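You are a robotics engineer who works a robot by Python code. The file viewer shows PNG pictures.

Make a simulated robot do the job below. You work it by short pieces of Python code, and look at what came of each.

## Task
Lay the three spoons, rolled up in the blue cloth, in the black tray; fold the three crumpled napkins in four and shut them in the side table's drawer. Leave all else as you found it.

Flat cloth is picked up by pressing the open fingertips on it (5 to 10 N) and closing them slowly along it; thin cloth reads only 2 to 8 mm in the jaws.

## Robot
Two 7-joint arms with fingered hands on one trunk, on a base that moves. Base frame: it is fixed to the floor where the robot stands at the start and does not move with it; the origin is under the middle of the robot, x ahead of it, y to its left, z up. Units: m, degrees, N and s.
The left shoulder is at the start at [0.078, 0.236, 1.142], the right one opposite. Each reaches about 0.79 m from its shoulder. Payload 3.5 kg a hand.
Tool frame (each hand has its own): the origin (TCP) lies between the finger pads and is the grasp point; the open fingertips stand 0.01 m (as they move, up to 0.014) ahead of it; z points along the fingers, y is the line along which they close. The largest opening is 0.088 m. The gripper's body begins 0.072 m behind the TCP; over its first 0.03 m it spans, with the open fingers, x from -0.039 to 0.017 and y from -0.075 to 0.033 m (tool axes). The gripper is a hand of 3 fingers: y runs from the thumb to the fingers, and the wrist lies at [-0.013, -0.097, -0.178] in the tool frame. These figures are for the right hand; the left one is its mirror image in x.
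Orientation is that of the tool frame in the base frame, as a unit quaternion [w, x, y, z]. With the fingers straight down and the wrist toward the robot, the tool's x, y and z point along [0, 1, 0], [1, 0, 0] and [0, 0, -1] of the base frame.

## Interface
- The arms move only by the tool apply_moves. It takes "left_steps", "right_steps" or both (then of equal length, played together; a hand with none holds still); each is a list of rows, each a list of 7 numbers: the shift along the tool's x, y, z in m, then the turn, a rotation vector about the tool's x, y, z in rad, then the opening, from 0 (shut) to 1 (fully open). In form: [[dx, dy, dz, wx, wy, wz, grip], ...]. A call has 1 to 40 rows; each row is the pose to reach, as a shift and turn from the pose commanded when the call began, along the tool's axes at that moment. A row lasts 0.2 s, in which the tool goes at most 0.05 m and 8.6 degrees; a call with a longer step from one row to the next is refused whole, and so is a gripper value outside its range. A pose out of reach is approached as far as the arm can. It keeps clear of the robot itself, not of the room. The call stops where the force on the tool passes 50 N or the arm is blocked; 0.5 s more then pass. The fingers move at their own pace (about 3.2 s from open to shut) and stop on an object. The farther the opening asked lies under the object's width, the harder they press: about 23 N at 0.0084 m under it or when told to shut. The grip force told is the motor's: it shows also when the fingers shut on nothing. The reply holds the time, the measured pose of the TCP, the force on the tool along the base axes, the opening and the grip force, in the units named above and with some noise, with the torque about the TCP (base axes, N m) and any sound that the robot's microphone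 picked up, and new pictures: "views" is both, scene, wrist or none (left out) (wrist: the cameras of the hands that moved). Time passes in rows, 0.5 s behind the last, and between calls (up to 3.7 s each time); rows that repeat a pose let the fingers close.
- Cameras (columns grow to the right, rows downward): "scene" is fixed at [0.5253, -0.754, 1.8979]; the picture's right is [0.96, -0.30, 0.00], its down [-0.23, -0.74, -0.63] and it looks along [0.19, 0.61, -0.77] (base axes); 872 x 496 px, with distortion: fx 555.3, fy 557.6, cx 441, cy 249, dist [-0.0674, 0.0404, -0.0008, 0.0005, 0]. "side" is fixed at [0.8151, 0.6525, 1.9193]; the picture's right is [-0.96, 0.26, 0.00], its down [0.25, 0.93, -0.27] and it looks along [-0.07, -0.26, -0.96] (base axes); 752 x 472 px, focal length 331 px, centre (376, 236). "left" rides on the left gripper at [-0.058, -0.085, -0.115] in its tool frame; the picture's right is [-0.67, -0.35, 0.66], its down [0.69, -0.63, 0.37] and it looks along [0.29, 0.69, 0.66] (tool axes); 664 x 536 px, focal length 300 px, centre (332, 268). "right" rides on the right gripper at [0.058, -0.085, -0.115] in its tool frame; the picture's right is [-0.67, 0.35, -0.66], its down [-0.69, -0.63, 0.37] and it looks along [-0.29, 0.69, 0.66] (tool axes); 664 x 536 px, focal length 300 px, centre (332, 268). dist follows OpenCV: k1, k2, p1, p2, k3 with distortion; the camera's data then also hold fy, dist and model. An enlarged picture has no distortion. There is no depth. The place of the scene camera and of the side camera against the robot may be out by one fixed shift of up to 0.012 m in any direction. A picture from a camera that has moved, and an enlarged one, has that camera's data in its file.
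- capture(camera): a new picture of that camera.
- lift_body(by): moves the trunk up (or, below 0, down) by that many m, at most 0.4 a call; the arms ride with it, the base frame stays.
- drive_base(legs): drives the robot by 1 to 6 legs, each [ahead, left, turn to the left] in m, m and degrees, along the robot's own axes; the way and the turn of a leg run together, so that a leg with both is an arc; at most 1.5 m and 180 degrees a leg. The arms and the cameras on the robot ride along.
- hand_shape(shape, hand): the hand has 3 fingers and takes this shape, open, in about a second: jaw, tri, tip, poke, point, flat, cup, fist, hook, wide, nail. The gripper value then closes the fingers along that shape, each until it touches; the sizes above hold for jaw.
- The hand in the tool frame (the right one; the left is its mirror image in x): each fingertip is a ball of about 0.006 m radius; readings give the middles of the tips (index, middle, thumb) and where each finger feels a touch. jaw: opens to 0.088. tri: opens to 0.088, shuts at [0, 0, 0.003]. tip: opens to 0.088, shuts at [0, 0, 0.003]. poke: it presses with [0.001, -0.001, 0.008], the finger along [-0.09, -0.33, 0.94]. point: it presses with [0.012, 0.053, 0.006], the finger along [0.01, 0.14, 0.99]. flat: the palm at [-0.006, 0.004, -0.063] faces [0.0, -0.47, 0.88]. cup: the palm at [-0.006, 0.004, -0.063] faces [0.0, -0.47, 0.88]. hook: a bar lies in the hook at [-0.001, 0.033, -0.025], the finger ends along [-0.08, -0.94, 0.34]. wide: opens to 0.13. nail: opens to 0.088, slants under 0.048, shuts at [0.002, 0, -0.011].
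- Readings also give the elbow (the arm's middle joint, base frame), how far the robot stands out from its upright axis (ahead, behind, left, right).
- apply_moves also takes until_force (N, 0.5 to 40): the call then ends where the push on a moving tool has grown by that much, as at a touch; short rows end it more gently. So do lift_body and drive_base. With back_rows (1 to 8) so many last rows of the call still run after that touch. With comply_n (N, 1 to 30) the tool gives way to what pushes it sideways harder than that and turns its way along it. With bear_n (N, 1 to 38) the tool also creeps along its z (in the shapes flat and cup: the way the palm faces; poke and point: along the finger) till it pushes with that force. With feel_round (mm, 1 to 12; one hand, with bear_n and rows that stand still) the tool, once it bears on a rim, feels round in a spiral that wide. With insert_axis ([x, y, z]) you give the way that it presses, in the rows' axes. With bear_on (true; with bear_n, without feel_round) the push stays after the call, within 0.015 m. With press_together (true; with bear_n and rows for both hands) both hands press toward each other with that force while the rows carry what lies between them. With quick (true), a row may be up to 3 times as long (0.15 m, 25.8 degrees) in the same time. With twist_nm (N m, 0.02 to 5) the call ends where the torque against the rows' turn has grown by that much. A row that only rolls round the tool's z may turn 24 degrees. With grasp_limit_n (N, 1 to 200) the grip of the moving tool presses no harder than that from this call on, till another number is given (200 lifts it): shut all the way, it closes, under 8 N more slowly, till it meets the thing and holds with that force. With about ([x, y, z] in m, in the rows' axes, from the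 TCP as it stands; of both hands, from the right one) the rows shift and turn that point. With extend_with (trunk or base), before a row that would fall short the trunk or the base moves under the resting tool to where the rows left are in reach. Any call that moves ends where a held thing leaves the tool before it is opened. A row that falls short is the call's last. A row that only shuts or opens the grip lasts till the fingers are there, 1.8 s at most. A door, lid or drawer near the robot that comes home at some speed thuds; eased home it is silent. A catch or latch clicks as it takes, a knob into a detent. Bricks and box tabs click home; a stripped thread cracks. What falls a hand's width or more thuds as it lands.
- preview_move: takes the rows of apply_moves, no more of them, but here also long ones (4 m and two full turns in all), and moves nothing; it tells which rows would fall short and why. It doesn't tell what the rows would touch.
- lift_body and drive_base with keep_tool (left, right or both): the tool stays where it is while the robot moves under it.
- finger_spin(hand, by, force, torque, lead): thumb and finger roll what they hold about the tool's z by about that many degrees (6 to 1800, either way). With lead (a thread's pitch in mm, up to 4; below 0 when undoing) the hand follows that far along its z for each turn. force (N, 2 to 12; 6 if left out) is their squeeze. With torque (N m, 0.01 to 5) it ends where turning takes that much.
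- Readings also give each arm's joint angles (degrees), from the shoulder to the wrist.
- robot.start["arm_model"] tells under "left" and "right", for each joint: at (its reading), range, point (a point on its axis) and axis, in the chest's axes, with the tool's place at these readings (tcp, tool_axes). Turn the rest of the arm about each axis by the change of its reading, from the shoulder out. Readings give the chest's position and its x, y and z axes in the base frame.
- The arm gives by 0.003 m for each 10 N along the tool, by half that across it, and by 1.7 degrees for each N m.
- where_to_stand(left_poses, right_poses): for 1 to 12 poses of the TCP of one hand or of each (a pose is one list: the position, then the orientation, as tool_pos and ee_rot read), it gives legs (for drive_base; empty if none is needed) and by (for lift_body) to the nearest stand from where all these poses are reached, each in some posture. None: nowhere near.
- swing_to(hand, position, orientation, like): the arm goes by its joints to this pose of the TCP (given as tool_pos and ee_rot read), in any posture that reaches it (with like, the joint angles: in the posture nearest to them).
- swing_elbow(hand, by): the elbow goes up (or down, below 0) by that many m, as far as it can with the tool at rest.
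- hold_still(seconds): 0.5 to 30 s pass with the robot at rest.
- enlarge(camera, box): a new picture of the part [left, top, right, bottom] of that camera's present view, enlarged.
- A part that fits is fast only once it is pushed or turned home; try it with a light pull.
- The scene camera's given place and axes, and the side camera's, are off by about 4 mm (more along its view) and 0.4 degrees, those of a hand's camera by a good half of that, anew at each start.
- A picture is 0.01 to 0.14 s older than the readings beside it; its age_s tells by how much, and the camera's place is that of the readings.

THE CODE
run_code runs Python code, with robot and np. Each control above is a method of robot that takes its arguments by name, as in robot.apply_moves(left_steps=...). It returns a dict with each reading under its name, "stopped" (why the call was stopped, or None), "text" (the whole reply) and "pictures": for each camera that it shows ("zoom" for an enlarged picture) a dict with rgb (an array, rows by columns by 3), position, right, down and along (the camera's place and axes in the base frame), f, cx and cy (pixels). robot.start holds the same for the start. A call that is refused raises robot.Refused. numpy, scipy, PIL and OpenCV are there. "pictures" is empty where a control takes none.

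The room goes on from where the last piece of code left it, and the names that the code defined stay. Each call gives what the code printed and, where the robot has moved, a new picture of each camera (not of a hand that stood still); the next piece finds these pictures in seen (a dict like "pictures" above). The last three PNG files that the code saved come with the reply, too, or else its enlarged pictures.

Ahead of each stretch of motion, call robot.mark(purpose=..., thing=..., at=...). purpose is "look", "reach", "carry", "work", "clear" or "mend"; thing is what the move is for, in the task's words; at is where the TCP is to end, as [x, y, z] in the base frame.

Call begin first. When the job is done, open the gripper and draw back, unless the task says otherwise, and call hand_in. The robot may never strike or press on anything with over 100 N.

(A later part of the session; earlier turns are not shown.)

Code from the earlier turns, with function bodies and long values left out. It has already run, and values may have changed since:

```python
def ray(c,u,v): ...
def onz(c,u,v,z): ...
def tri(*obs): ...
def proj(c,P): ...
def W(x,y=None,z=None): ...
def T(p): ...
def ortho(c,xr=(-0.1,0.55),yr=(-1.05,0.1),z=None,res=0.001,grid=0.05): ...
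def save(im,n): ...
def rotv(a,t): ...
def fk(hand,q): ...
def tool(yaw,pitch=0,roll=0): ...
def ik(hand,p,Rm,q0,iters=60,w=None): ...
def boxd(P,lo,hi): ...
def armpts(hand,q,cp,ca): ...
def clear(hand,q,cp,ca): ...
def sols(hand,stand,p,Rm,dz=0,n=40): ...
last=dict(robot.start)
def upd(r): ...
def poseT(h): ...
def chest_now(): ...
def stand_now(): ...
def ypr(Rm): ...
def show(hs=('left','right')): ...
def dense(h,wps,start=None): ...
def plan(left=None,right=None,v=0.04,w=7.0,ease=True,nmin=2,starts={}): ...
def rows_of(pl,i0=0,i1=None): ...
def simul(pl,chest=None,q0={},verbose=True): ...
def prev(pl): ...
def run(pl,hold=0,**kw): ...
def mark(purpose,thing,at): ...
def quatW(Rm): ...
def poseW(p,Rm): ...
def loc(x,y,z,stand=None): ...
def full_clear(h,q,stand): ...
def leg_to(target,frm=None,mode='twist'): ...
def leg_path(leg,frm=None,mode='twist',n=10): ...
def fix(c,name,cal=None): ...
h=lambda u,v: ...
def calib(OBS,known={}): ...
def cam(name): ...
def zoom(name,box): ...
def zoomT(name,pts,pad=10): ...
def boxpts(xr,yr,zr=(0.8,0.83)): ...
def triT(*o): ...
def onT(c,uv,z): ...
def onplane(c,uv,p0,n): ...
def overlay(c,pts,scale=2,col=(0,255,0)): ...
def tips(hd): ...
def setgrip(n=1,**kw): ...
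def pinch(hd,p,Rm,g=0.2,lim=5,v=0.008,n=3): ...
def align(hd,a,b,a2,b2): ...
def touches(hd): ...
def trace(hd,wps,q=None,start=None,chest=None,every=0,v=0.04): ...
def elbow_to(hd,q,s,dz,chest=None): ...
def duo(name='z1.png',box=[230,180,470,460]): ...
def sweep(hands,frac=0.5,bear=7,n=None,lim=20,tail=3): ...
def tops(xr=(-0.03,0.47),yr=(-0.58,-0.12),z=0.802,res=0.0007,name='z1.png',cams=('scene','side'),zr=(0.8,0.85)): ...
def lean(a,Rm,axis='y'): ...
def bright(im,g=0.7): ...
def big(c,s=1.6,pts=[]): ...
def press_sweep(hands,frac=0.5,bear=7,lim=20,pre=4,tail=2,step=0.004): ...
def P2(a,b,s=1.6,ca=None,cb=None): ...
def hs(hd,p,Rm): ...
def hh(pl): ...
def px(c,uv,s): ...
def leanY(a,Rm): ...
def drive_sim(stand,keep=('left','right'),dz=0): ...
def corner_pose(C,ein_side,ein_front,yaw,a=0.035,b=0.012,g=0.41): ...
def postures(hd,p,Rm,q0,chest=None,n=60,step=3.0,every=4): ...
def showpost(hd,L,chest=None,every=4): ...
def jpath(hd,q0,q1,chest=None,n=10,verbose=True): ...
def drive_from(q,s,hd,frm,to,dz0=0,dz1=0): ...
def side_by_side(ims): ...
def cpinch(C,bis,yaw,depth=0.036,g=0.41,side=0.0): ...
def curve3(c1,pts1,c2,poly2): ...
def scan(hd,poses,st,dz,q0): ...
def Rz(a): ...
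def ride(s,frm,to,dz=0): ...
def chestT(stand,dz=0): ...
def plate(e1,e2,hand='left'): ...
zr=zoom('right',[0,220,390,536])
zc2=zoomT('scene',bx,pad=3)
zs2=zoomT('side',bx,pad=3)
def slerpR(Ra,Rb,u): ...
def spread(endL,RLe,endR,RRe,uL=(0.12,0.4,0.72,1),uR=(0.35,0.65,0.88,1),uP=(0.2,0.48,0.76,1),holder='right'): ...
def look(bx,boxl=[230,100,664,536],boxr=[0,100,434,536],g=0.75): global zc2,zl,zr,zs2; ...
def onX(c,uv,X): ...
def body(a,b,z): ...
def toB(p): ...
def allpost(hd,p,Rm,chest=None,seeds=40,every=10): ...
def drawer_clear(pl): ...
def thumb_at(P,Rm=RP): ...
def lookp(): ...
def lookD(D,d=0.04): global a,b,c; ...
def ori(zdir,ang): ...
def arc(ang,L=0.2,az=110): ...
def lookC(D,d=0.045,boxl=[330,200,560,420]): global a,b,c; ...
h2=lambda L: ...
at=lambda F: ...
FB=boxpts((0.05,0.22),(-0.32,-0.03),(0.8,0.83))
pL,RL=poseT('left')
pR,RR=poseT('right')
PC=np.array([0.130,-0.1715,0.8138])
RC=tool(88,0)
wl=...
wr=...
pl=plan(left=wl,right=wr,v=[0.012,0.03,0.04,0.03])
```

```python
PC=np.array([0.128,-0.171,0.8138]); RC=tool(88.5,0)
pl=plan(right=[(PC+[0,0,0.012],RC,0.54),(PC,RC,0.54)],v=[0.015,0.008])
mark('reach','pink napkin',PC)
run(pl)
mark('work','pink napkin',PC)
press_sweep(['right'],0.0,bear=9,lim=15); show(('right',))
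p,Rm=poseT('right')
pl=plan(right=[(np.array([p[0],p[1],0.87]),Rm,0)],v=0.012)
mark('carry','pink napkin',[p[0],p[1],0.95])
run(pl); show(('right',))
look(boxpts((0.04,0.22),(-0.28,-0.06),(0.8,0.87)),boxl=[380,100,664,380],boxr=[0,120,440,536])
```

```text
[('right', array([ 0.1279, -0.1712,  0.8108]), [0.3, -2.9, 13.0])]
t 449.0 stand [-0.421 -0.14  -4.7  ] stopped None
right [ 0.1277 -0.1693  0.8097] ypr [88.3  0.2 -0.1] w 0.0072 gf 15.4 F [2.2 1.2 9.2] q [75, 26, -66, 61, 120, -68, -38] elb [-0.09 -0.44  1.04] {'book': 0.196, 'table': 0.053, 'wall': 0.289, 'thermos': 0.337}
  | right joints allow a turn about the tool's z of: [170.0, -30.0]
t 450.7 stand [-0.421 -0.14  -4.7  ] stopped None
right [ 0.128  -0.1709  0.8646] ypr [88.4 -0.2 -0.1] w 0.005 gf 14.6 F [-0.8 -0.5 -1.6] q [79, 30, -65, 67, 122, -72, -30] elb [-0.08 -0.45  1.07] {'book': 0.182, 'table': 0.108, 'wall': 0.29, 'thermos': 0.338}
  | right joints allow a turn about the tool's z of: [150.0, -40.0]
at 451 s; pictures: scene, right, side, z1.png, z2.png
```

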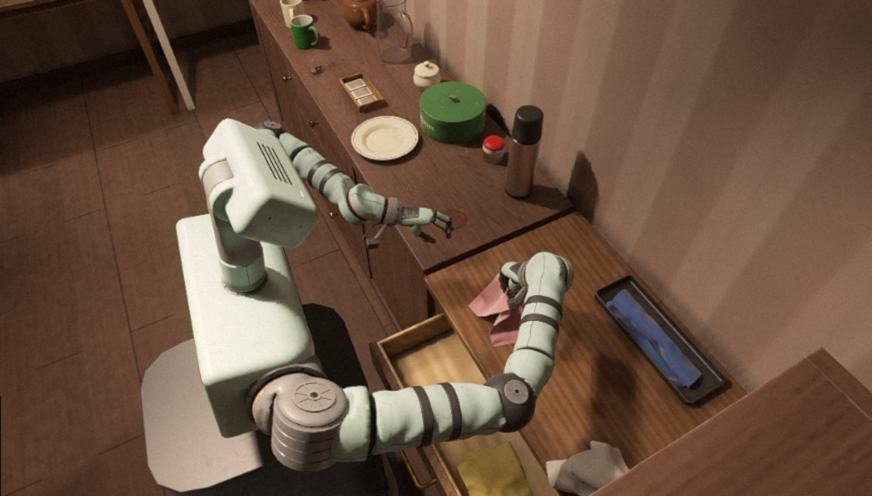

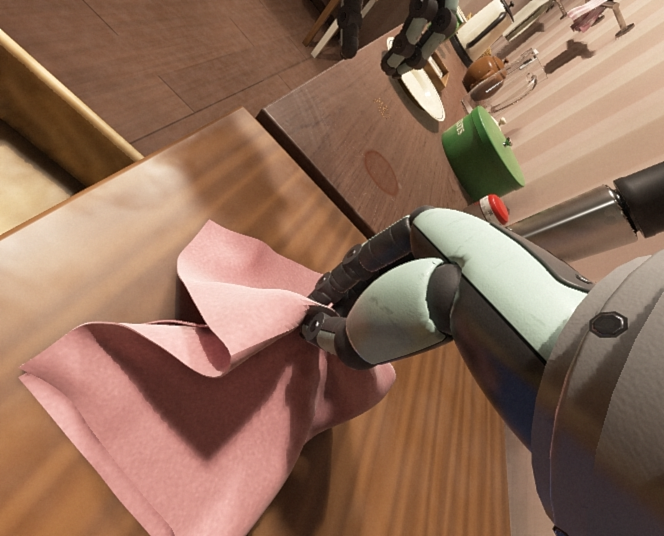

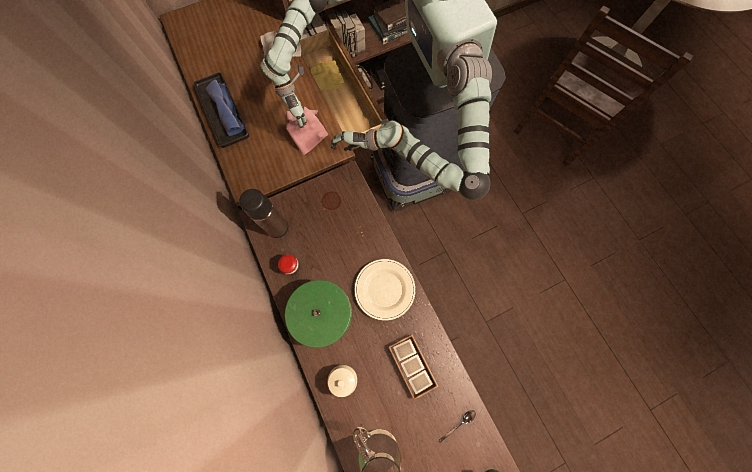

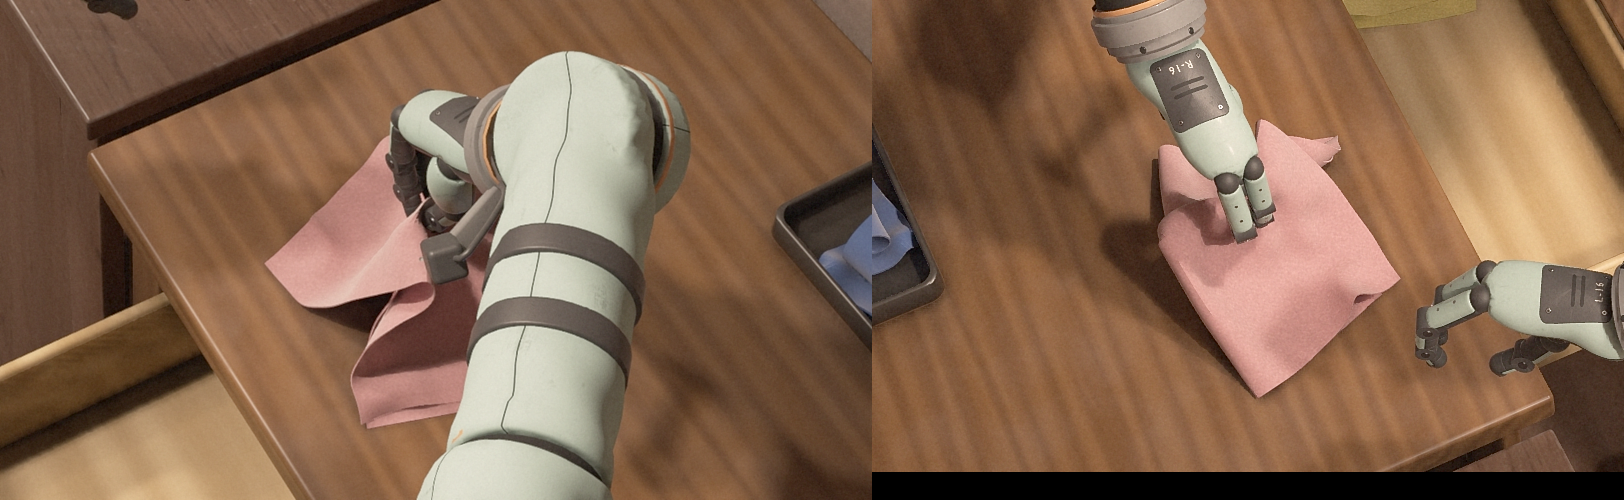

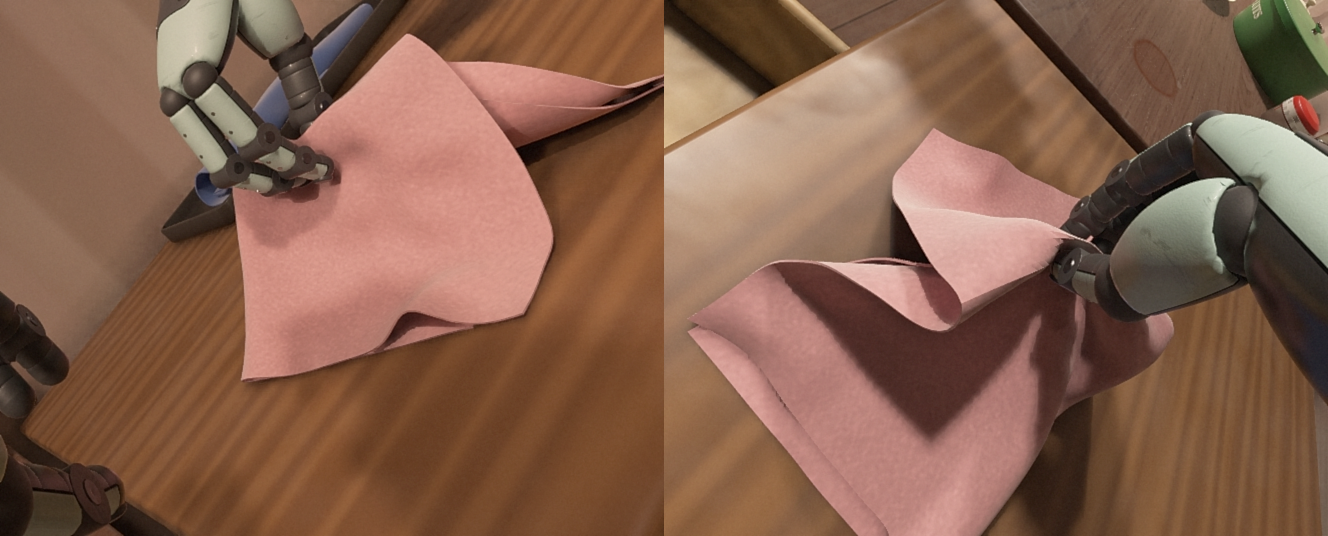

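```python
o=tops(xr=(-0.2,0.02),yr=(-0.63,-0.08),z=0.695,res=0.0007,name='z1.png',zr=(0.69,0.72))
p,Rm=poseT('right')
w0=[(np.array([0.125,-0.171,0.93]),Rm,0),(np.array([0.06,-0.165,0.957]),Rm,0),(np.array([-0.08,-0.15,0.945]),tool(90,0),0)]
pl=plan(right=w0,v=[0.018,0.025,0.03]); simul(pl); hh(pl)
w1=[(np.array([-0.084,-0.155,0.86]),tool(90,0),0),(np.array([-0.085,-0.17,0.806]),tool(90,3),0),(np.array([-0.085,-0.22,0.782]),tool(90,6),0),(np.array([-0.085,-0.27,0.762]),tool(90,8),0)]
w2=[(np.array([-0.083,-0.315,0.735]),tool(90,8),0),(np.array([-0.082,-0.352,0.709]),tool(90,6),0)]
q_,s_=trace('right',w0); trace('right',w1+w2,q=q_,start=s_,every=3,v=0.025)
```

```text
right rows 13 bad [] {'book': 0.104, 'table': 0.105, 'wall': 0.286, 'thermos': 0.337} q end [ 84.  49. -70. 124. 104. -62.  14.] elb [-0.11 -0.53  1.12] max dq 9.0
hand-hand 0.093 lowest body {'right': 0.876}
right book 0.104 elbow-table 0.199 bad 0 q [ 84.  49. -70. 124. 104. -62.  14.] elb [-0.11 -0.53  1.12]
    0 [ 84.  49. -70. 124. 104. -62.  14.] [-0.11 -0.53  1.12] 0.104
    3 [ 77.  47. -73. 123.  95. -59.  12.] [-0.11 -0.53  1.09] 0.102
    6 [ 66.  46. -76. 119.  86. -53.   2.] [-0.14 -0.54  1.03] 0.091
    9 [ 57.  55. -75. 117.  93. -44. -19.] [-0.18 -0.59  1.03] 0.046
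    12 [ 49.  63. -72. 113. 108. -41. -45.] [-0.23 -0.62  1.03] 0.013
    15 [ 43.  65. -69. 105. 119. -44. -61.] [-0.25 -0.63  1.02] 0.003
right book 0.002 elbow-table 0.164 bad 0 q [ 42.  65. -69. 104. 119. -45. -63.] elb [-0.25 -0.63  1.02]
at 451 s; pictures: z1.png
```

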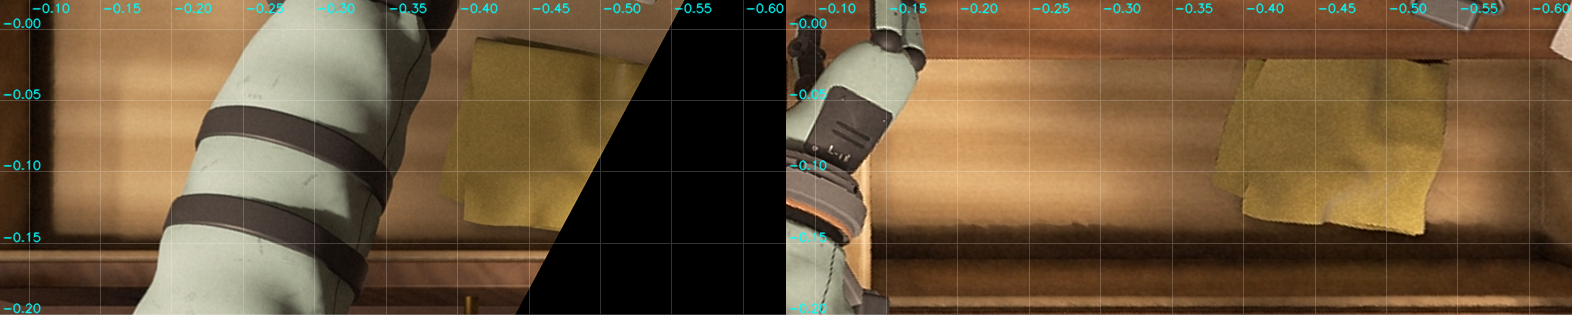

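```python
w2=[(np.array([-0.083,-0.322,0.735]),tool(90,8),0),(np.array([-0.082,-0.361,0.709]),tool(90,6),0)]
for dz in (-0.08,-0.11):
    q=elbow_to('right',np.array(last['right_joint angles'],float),poseT('right'),dz)
    trace('right',w0+w1+w2,q=q,every=4,v=0.025)
```

```text
elbow [-0.11 -0.41  0.99] [  65.   15.  -29.   65.  101. -100.  -22.]
    0 [  65.   15.  -29.   65.  101. -100.  -22.] [-0.11 -0.41  0.99] 0.228
    4 [  70.   19.  -29.   72.  109. -107.  -10.] [-0.09 -0.42  1.02] 0.215
    8 [  62.   26.  -34.  104.  111. -108.   12.] [-0.12 -0.46  0.99] 0.17
    12 [  57.   29.  -38.  123.  107. -106.   25.] [-0.14 -0.48  0.97] 0.154
    16 [  39.   25.  -40.  120.   92. -102.    8.] [-0.21 -0.48  0.9 ] 0.155
    20 [ 24.  31. -31. 116.  94. -93. -17.] [-0.29 -0.52  0.88] 0.117
    24 [ 15.  37. -22. 109. 104. -91. -37.] [-0.33 -0.55  0.89] 0.081
right book 0.073 elbow-table 0.15 bad 0 q [ 13.  39. -19. 102. 106. -92. -46.] elb [-0.34 -0.56  0.89]
  elbow [-0.13 -0.34  0.96] [  61.   -1.   -1.   65.   83. -122.  -21.]
    0 [  61.   -1.   -1.   65.   83. -122.  -21.] [-0.13 -0.34  0.96] 0.257
    4 [  65.    0.   -2.   72.   96. -135.   -4.] [-0.11 -0.34  0.98] 0.258
    8 [  54.    6.  -15.  104.  114. -143.   25.] [-0.15 -0.38  0.93] 0.257
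    12 [  46.    9.  -24.  123.  116. -142.   37.] [-0.18 -0.4   0.9 ] 0.236
    16 [  24.   -3.  -20.  119.   96. -144.   11.] [-0.28 -0.35  0.85] 0.256
    20 [  13.   -3.   -7.  115.   96. -139.  -13.] [-0.33 -0.36  0.83] 0.256
    24 [  11.    4.    6.  108.  105. -139.  -26.] [-0.35 -0.4   0.83] 0.206
right book 0.164 elbow-table 0.142 bad 0 q [  11.    6.   12.  102.  104. -140.  -35.] elb [-0.35 -0.41  0.83]
at 451 s; pictures: none, as the robot has not moved
```

```python
mark('carry','pink napkin',w2[-1][0])
upd(robot.swing_elbow(hand='right',by=-0.085)); show(('right',))
pl=plan(right=w0+w1,v=[0.018,0.025,0.03,0.028,0.022,0.018,0.018]); simul(pl); hh(pl); drawer_clear(pl)
run(pl); show(('right',))
look(boxpts((-0.17,0.0),(-0.32,-0.11),(0.69,0.78)),boxl=[280,20,664,420],boxr=[0,120,440,536],g=0.7)
```

```text
t 451.9 stand [-0.421 -0.14  -4.7  ] stopped None
right [ 0.1275 -0.1707  0.8651] ypr [88.4 -0.1  0. ] w 0.005 gf 14.8 F [ 0.9 -2.1 -0.8] q [64, 16, -29, 66, 101, -100, -21] elb [-0.11 -0.41  0.99] {'book': 0.227, 'table': 0.108, 'wall': 0.29, 'thermos': 0.338}
right rows 25 bad [] {'book': 0.096, 'table': 0.053, 'wall': 0.287, 'thermos': 0.338} q end [ 19.  35. -25. 113. 100. -91. -28.] elb [-0.31 -0.54  0.88] max dq 9.0
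hand-hand 0.092 lowest body {'right': 0.768}
drawer/table clearance {'right': 0.061}
t 457.3 stand [-0.421 -0.14  -4.7  ] stopped None
right [-0.0843 -0.2715  0.7613] ypr [90.2  8.3 -0. ] w 0.005 gf 14.8 F [ 0.4  0.2 -1.5] q [19, 35, -26, 114, 100, -91, -28] elb [-0.32 -0.54  0.88] {'book': 0.093, 'table': 0.055, 'wall': 0.403, 'thermos': 0.561}
  | right joints allow a turn about the tool's z of: [100.0, -210.0]
at 457 s; pictures: scene, right, side, z1.png, z2.png
```

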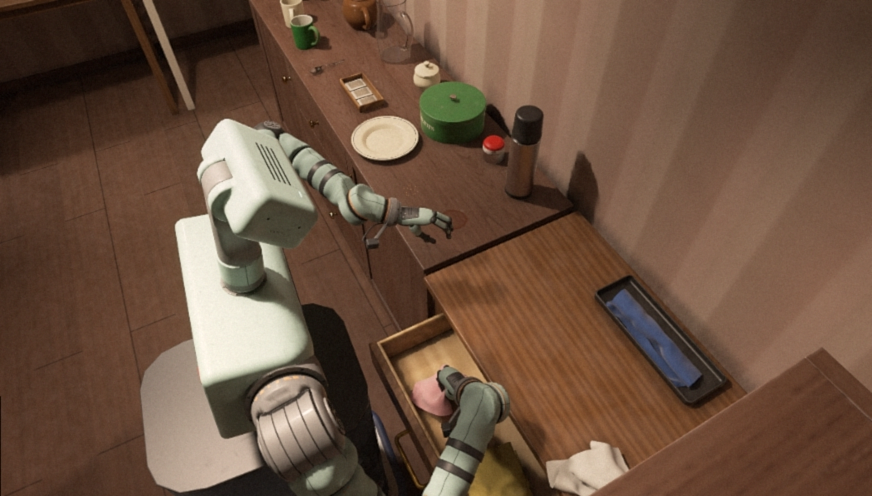

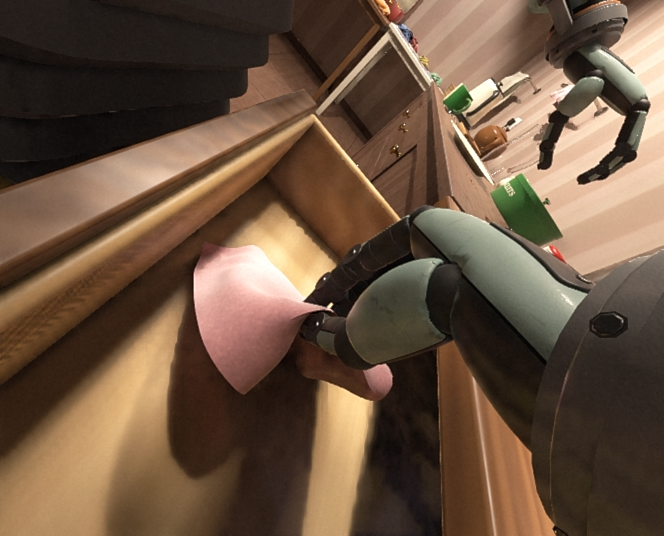

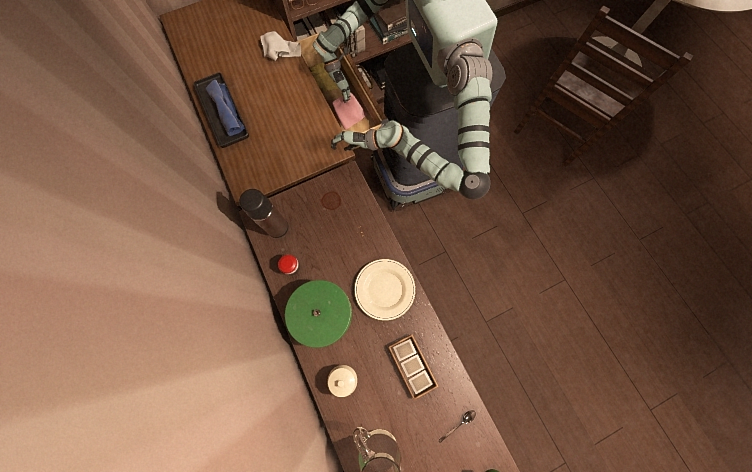

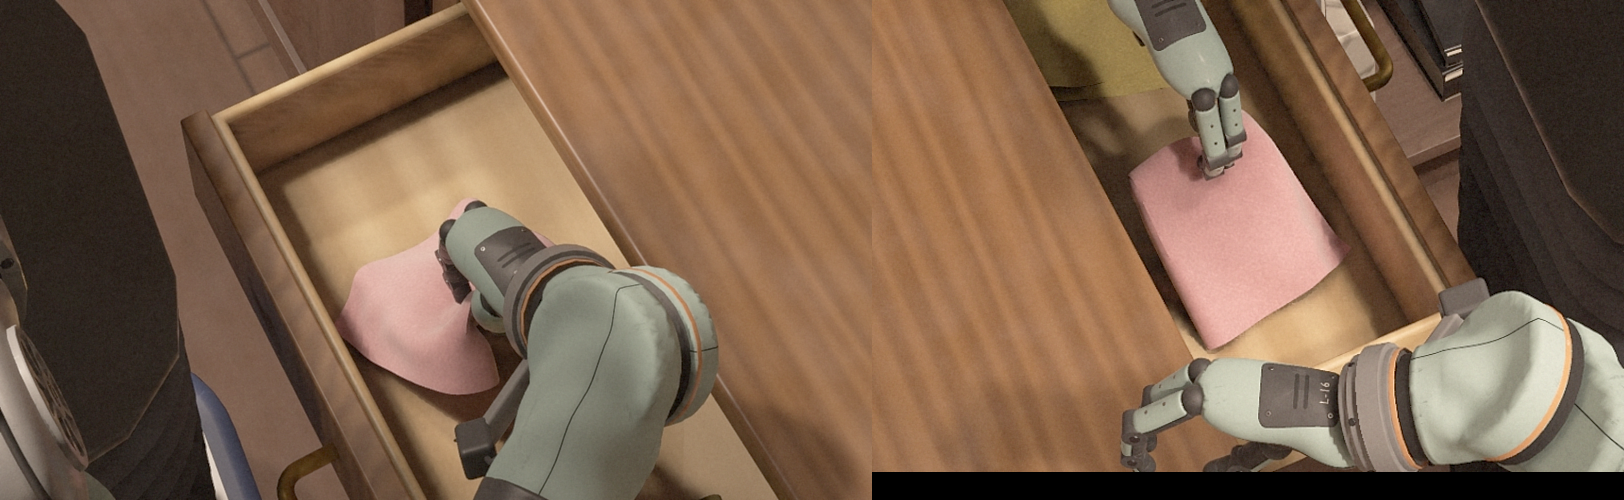

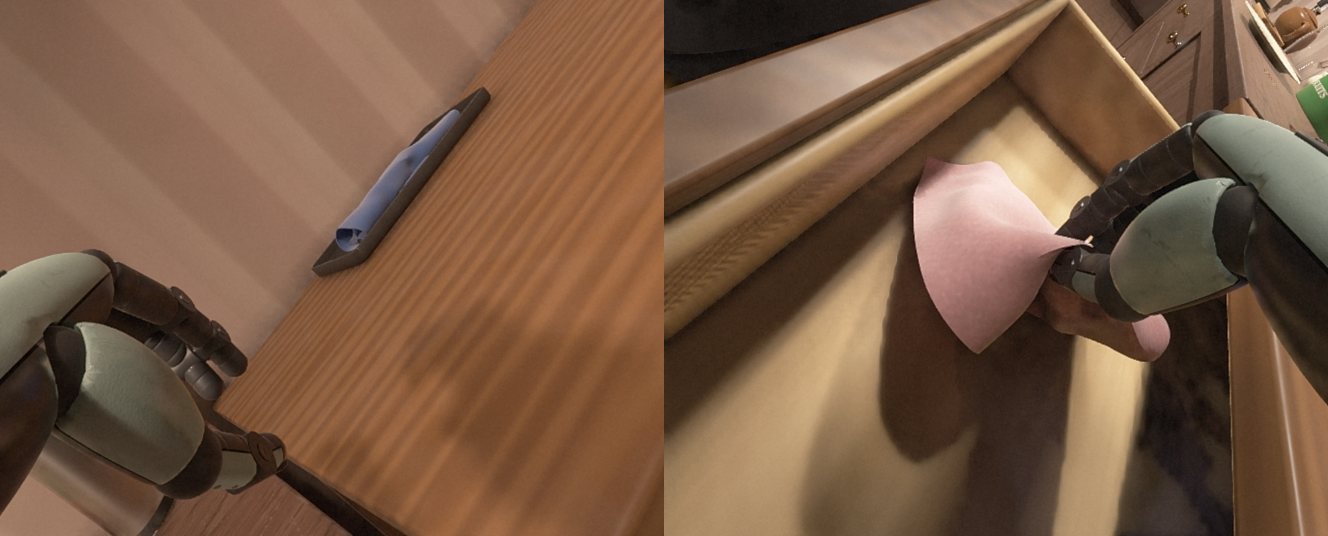

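```python
print('front end',triT((zc2,497,385),(zr,978-664,352)))
print('rear end',triT((zs2,1130-872,175),(zr,1168-664,335)))
print('front-left corner',triT((zc2,338,322),(zs2,1347-872,248),(zr,928-664,158)))
print('rear-left corner',onT(zs2,(1208-872,350),0.697))
b=zoom('right',[180,220,420,420]); save(bright(b['rgb'],0.5),'z1.png')
```

```text
front end (array([-0.0984, -0.3182,  0.7535]), [0.0008, 0.0008])
rear end (array([-0.0285, -0.2713,  0.7664]), [0.0013, 0.0013])
front-left corner (array([-0.1519, -0.2146,  0.6872]), [0.0019, 0.0004, 0.0019])
rear-left corner [-0.0323 -0.1788  0.697 ]
at 457 s; pictures: z1.png
```

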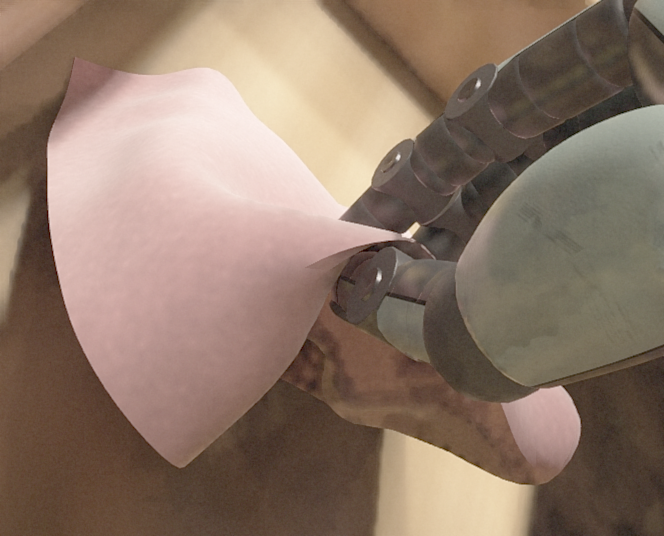

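```python
wm=[(np.array([-0.081,-0.308,0.742]),tool(88,8),0),(np.array([-0.079,-0.342,0.720]),tool(86,8),0)]
pl=plan(right=wm,v=0.012); simul(pl); run(pl); show(('right',))
look(boxpts((-0.17,0.0),(-0.40,-0.2),(0.69,0.74)),boxl=[280,20,664,420],boxr=[100,160,440,480],g=0.65)
```

```text
right rows 9 bad [] {'book': 0.079, 'table': 0.03, 'wall': 0.389, 'thermos': 0.56} q end [ 13.  38. -18. 104. 104. -89. -42.] elb [-0.35 -0.56  0.89] max dq 2.0
t 460.1 stand [-0.421 -0.14  -4.7  ] stopped None
right [-0.0794 -0.3416  0.7198] ypr [85.8  7.8 -0.1] w 0.005 gf 14.9 F [ 0.4 -0.5 -0.9] q [12, 38, -18, 106, 103, -88, -41] elb [-0.35 -0.56  0.89] {'book': 0.078, 'table': 0.034, 'wall': 0.388, 'thermos': 0.611}
  | right joints allow a turn about the tool's z of: [100.0, -220.0]
at 460 s; pictures: scene, right, side, z1.png, z2.png
```

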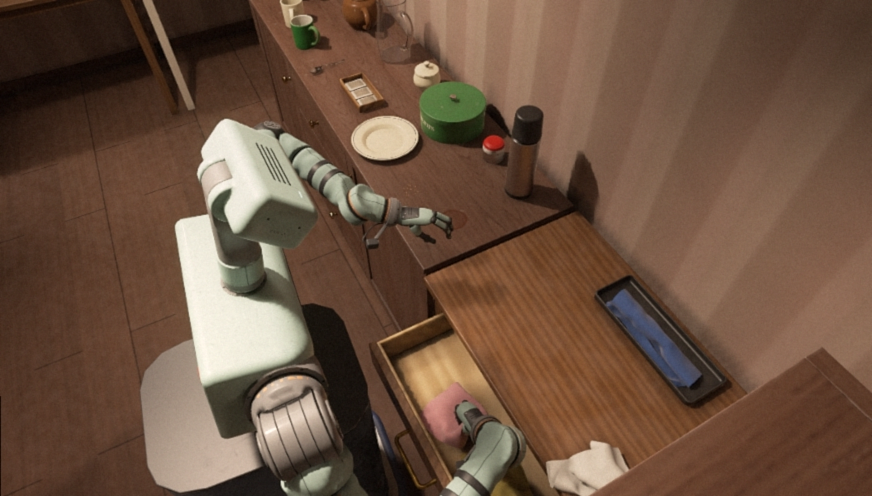

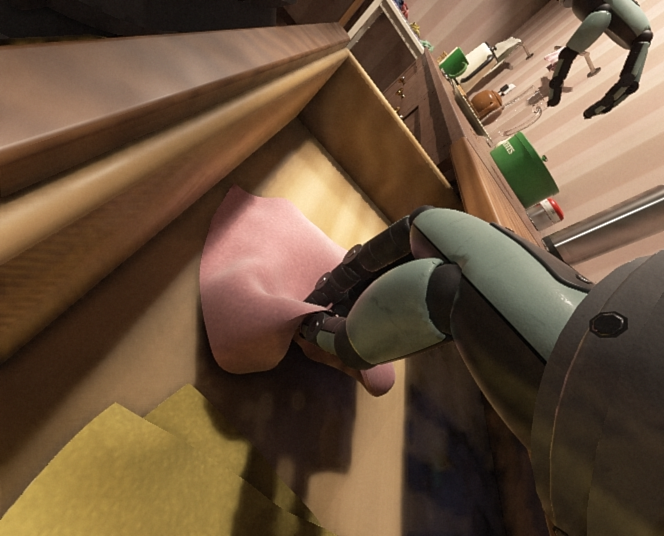

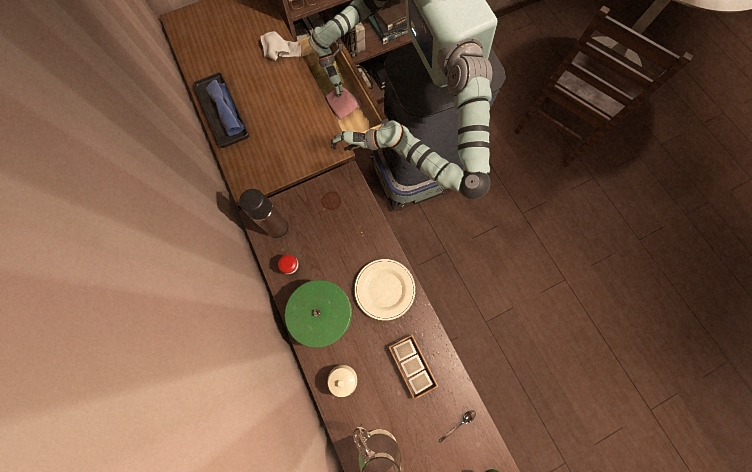

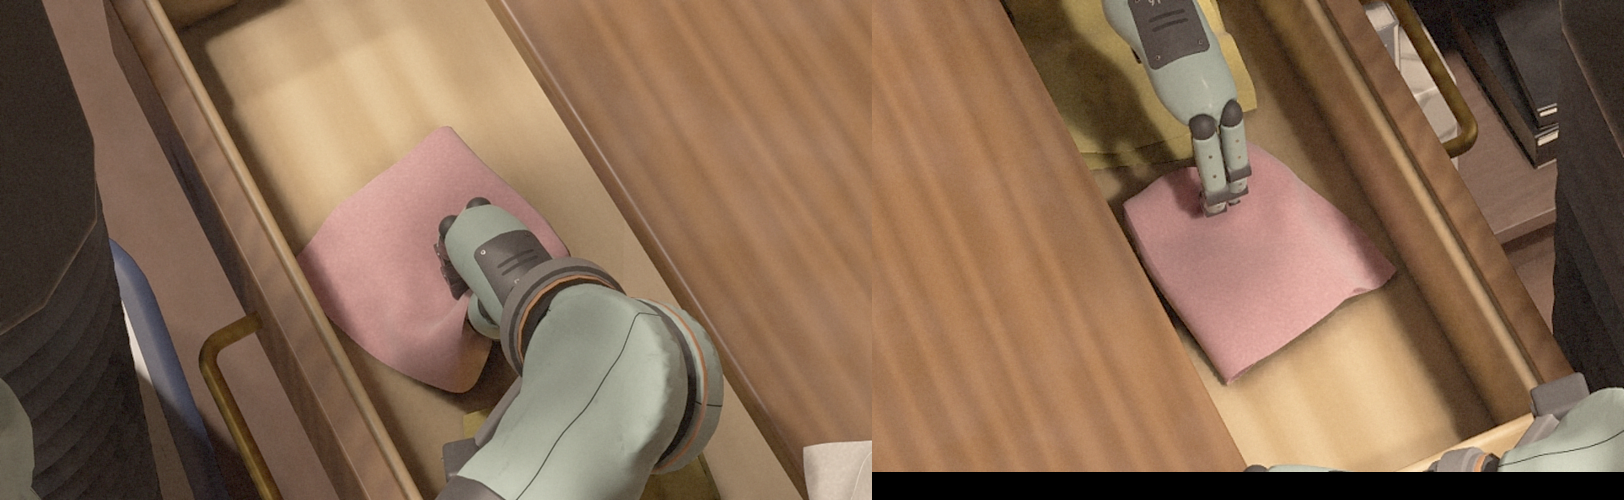

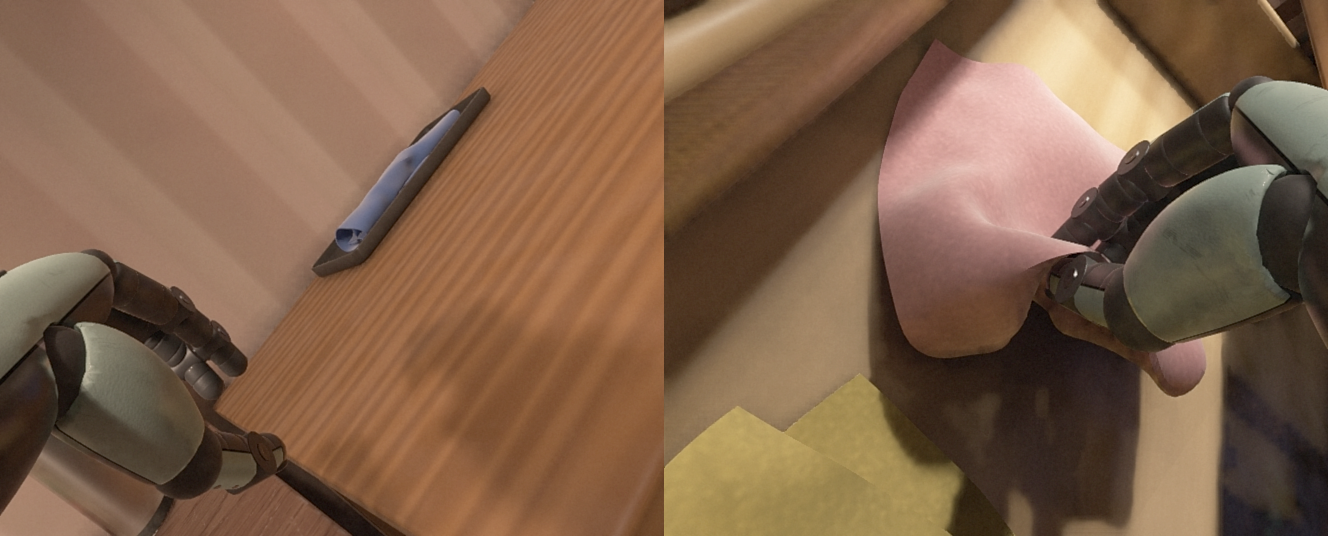

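```python
wm=[(np.array([-0.08,-0.325,0.76]),tool(88,5),0),(np.array([-0.08,-0.315,0.835]),tool(90,0),0)]
pl=plan(right=wm,v=0.02); simul(pl)
mark('mend','pink napkin',wm[-1][0])
run(pl); show(('right',))
look(boxpts((-0.16,-0.01),(-0.39,-0.24),(0.70,0.85)),boxl=[440,200,664,536],boxr=[100,200,440,536],g=0.6)
```

```text
right rows 8 bad [] {'book': 0.044, 'table': 0.031, 'wall': 0.354, 'thermos': 0.58} q end [ 27.  48. -25. 122. 110. -97. -13.] elb [-0.28 -0.59  0.94] max dq 4.0
t 461.9 stand [-0.421 -0.14  -4.7  ] stopped None
right [-0.0799 -0.3145  0.8349] ypr [90.1  0.1  0.1] w 0.005 gf 14.9 F [-1.  -1.1 -3.2] q [28, 48, -25, 123, 110, -97, -13] elb [-0.28 -0.59  0.94] {'book': 0.042, 'table': 0.104, 'wall': 0.352, 'thermos': 0.58}
  | right joints allow a turn about the tool's z of: [140.0, -230.0]
at 465 s; pictures: scene, right, side, z1.png, z2.png
```

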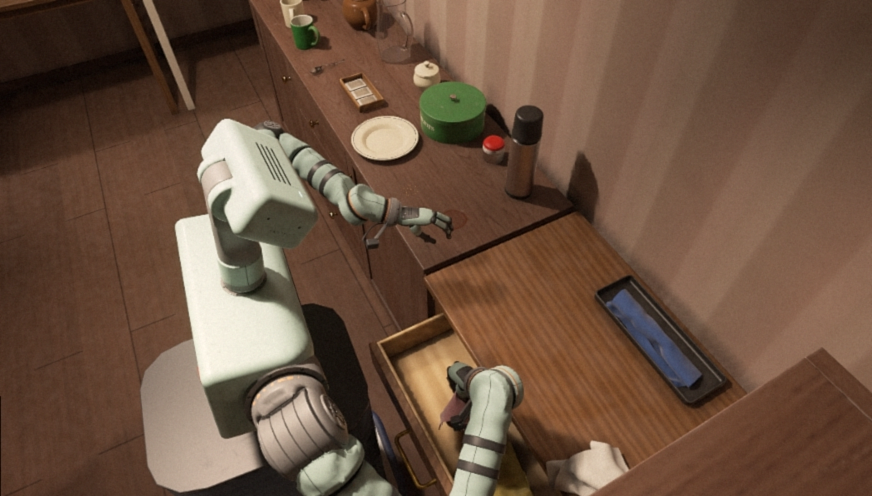

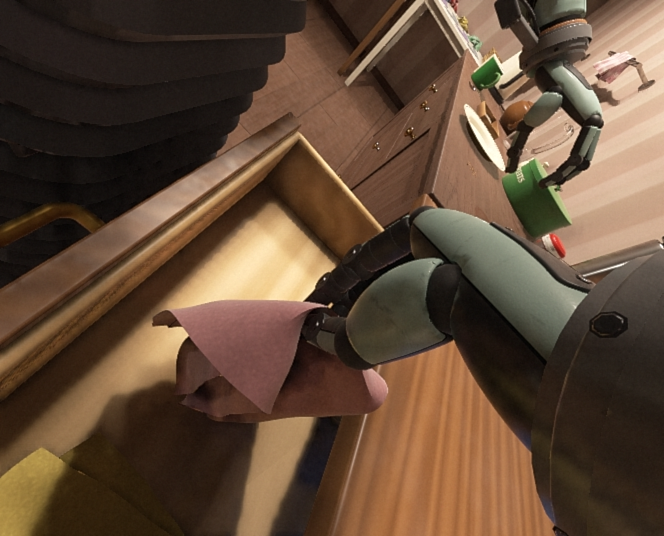

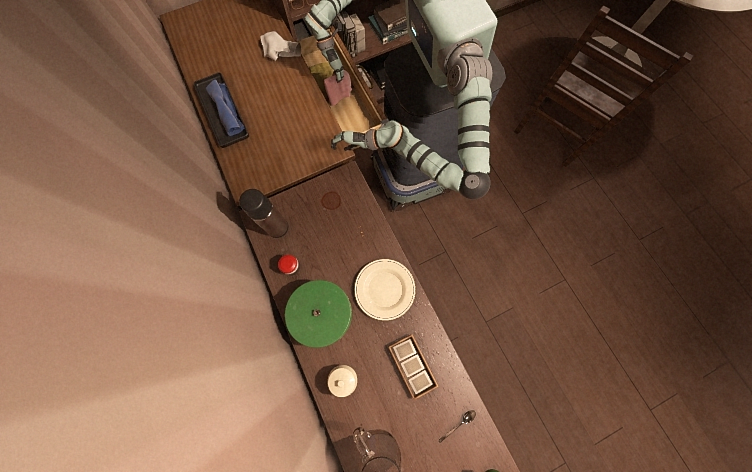

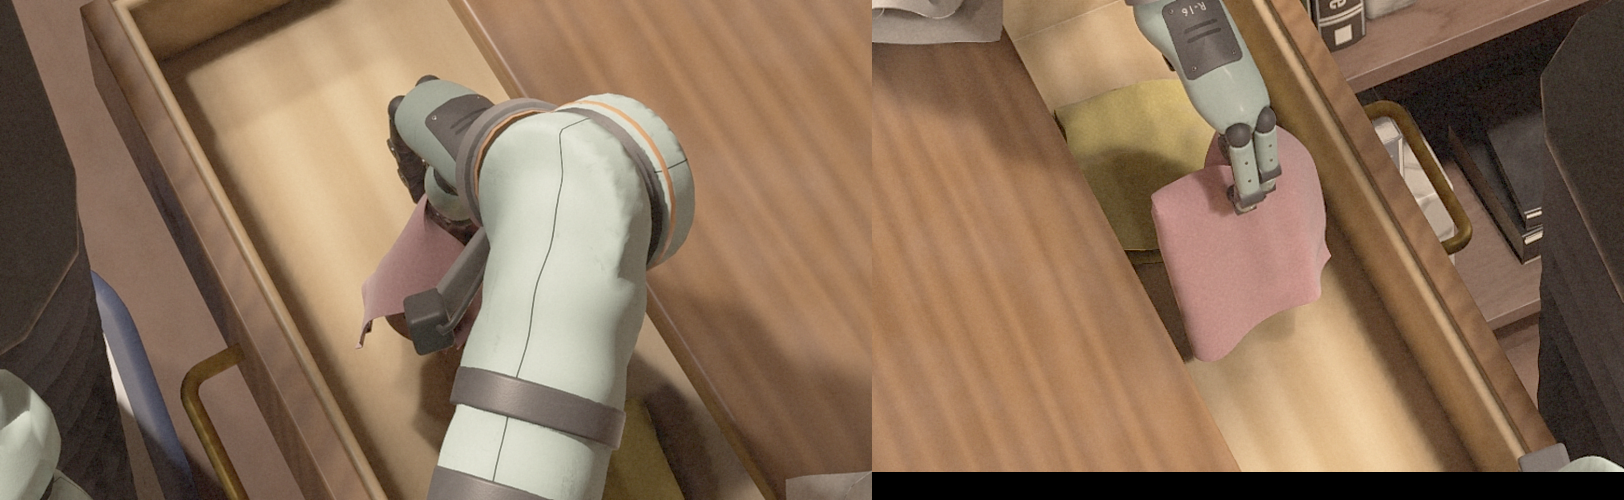

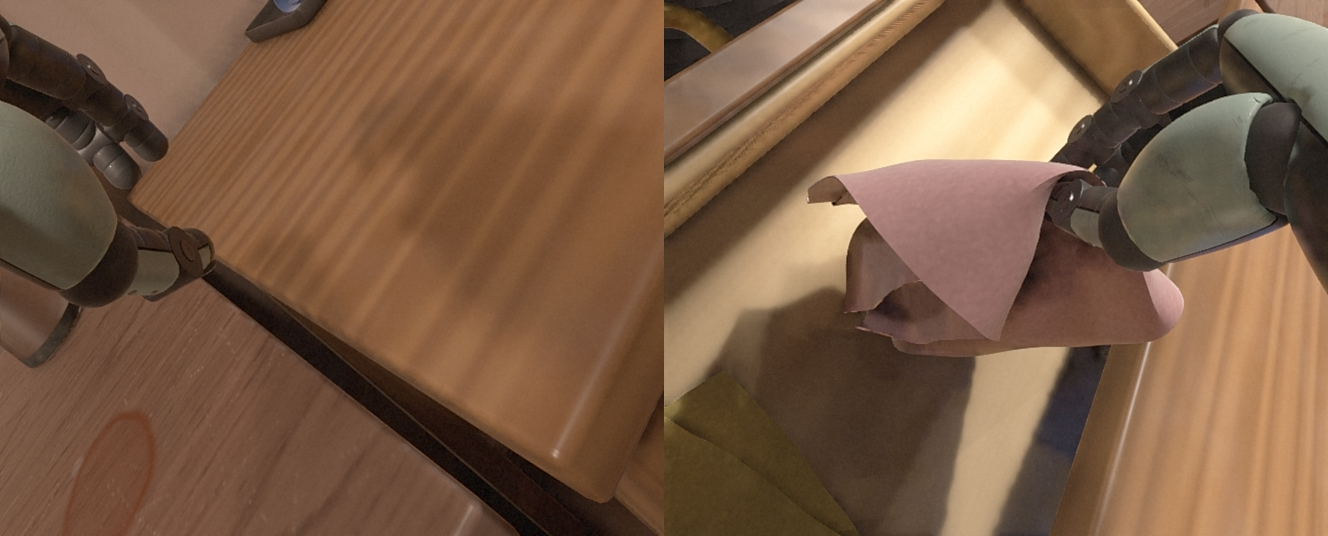

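```python
wm=[(np.array([-0.078,-0.312,0.803]),tool(90,-3),0),(np.array([-0.077,-0.268,0.78]),tool(90,-8),0),(np.array([-0.076,-0.225,0.755]),tool(90,-12),0),(np.array([-0.075,-0.19,0.73]),tool(90,-12),0)]
pl=plan(right=wm,v=0.015); simul(pl); drawer_clear(pl); hh(pl)
run(pl); show(('right',))
look(boxpts((-0.16,-0.01),(-0.32,-0.15),(0.69,0.74)),boxl=[440,200,664,536],boxr=[60,200,440,536],g=0.6)
```

```text
right rows 14 bad [] {'book': 0.043, 'table': 0.036, 'wall': 0.353, 'thermos': 0.473} q end [ 35.  24. -47. 106.  79. -98.  -3.] elb [-0.23 -0.47  0.88] max dq 3.0
drawer/table clearance {'right': 0.022}
hand-hand 0.196 lowest body {'right': 0.736}
t 468.2 stand [-0.421 -0.14  -4.7  ] stopped None
right [-0.0752 -0.1898  0.7298] ypr [ 90.1 -12.   -0.1] w 0.005 gf 15.1 F [-0.5 -1.9 -2.5] q [35, 24, -47, 107, 79, -99, -2] elb [-0.23 -0.48  0.88] {'book': 0.16, 'table': 0.04, 'wall': 0.47, 'thermos': 0.474}
  | right joints allow a turn about the tool's z of: [100.0, -240.0]
at 468 s; pictures: scene, right, side, z1.png, z2.png
```

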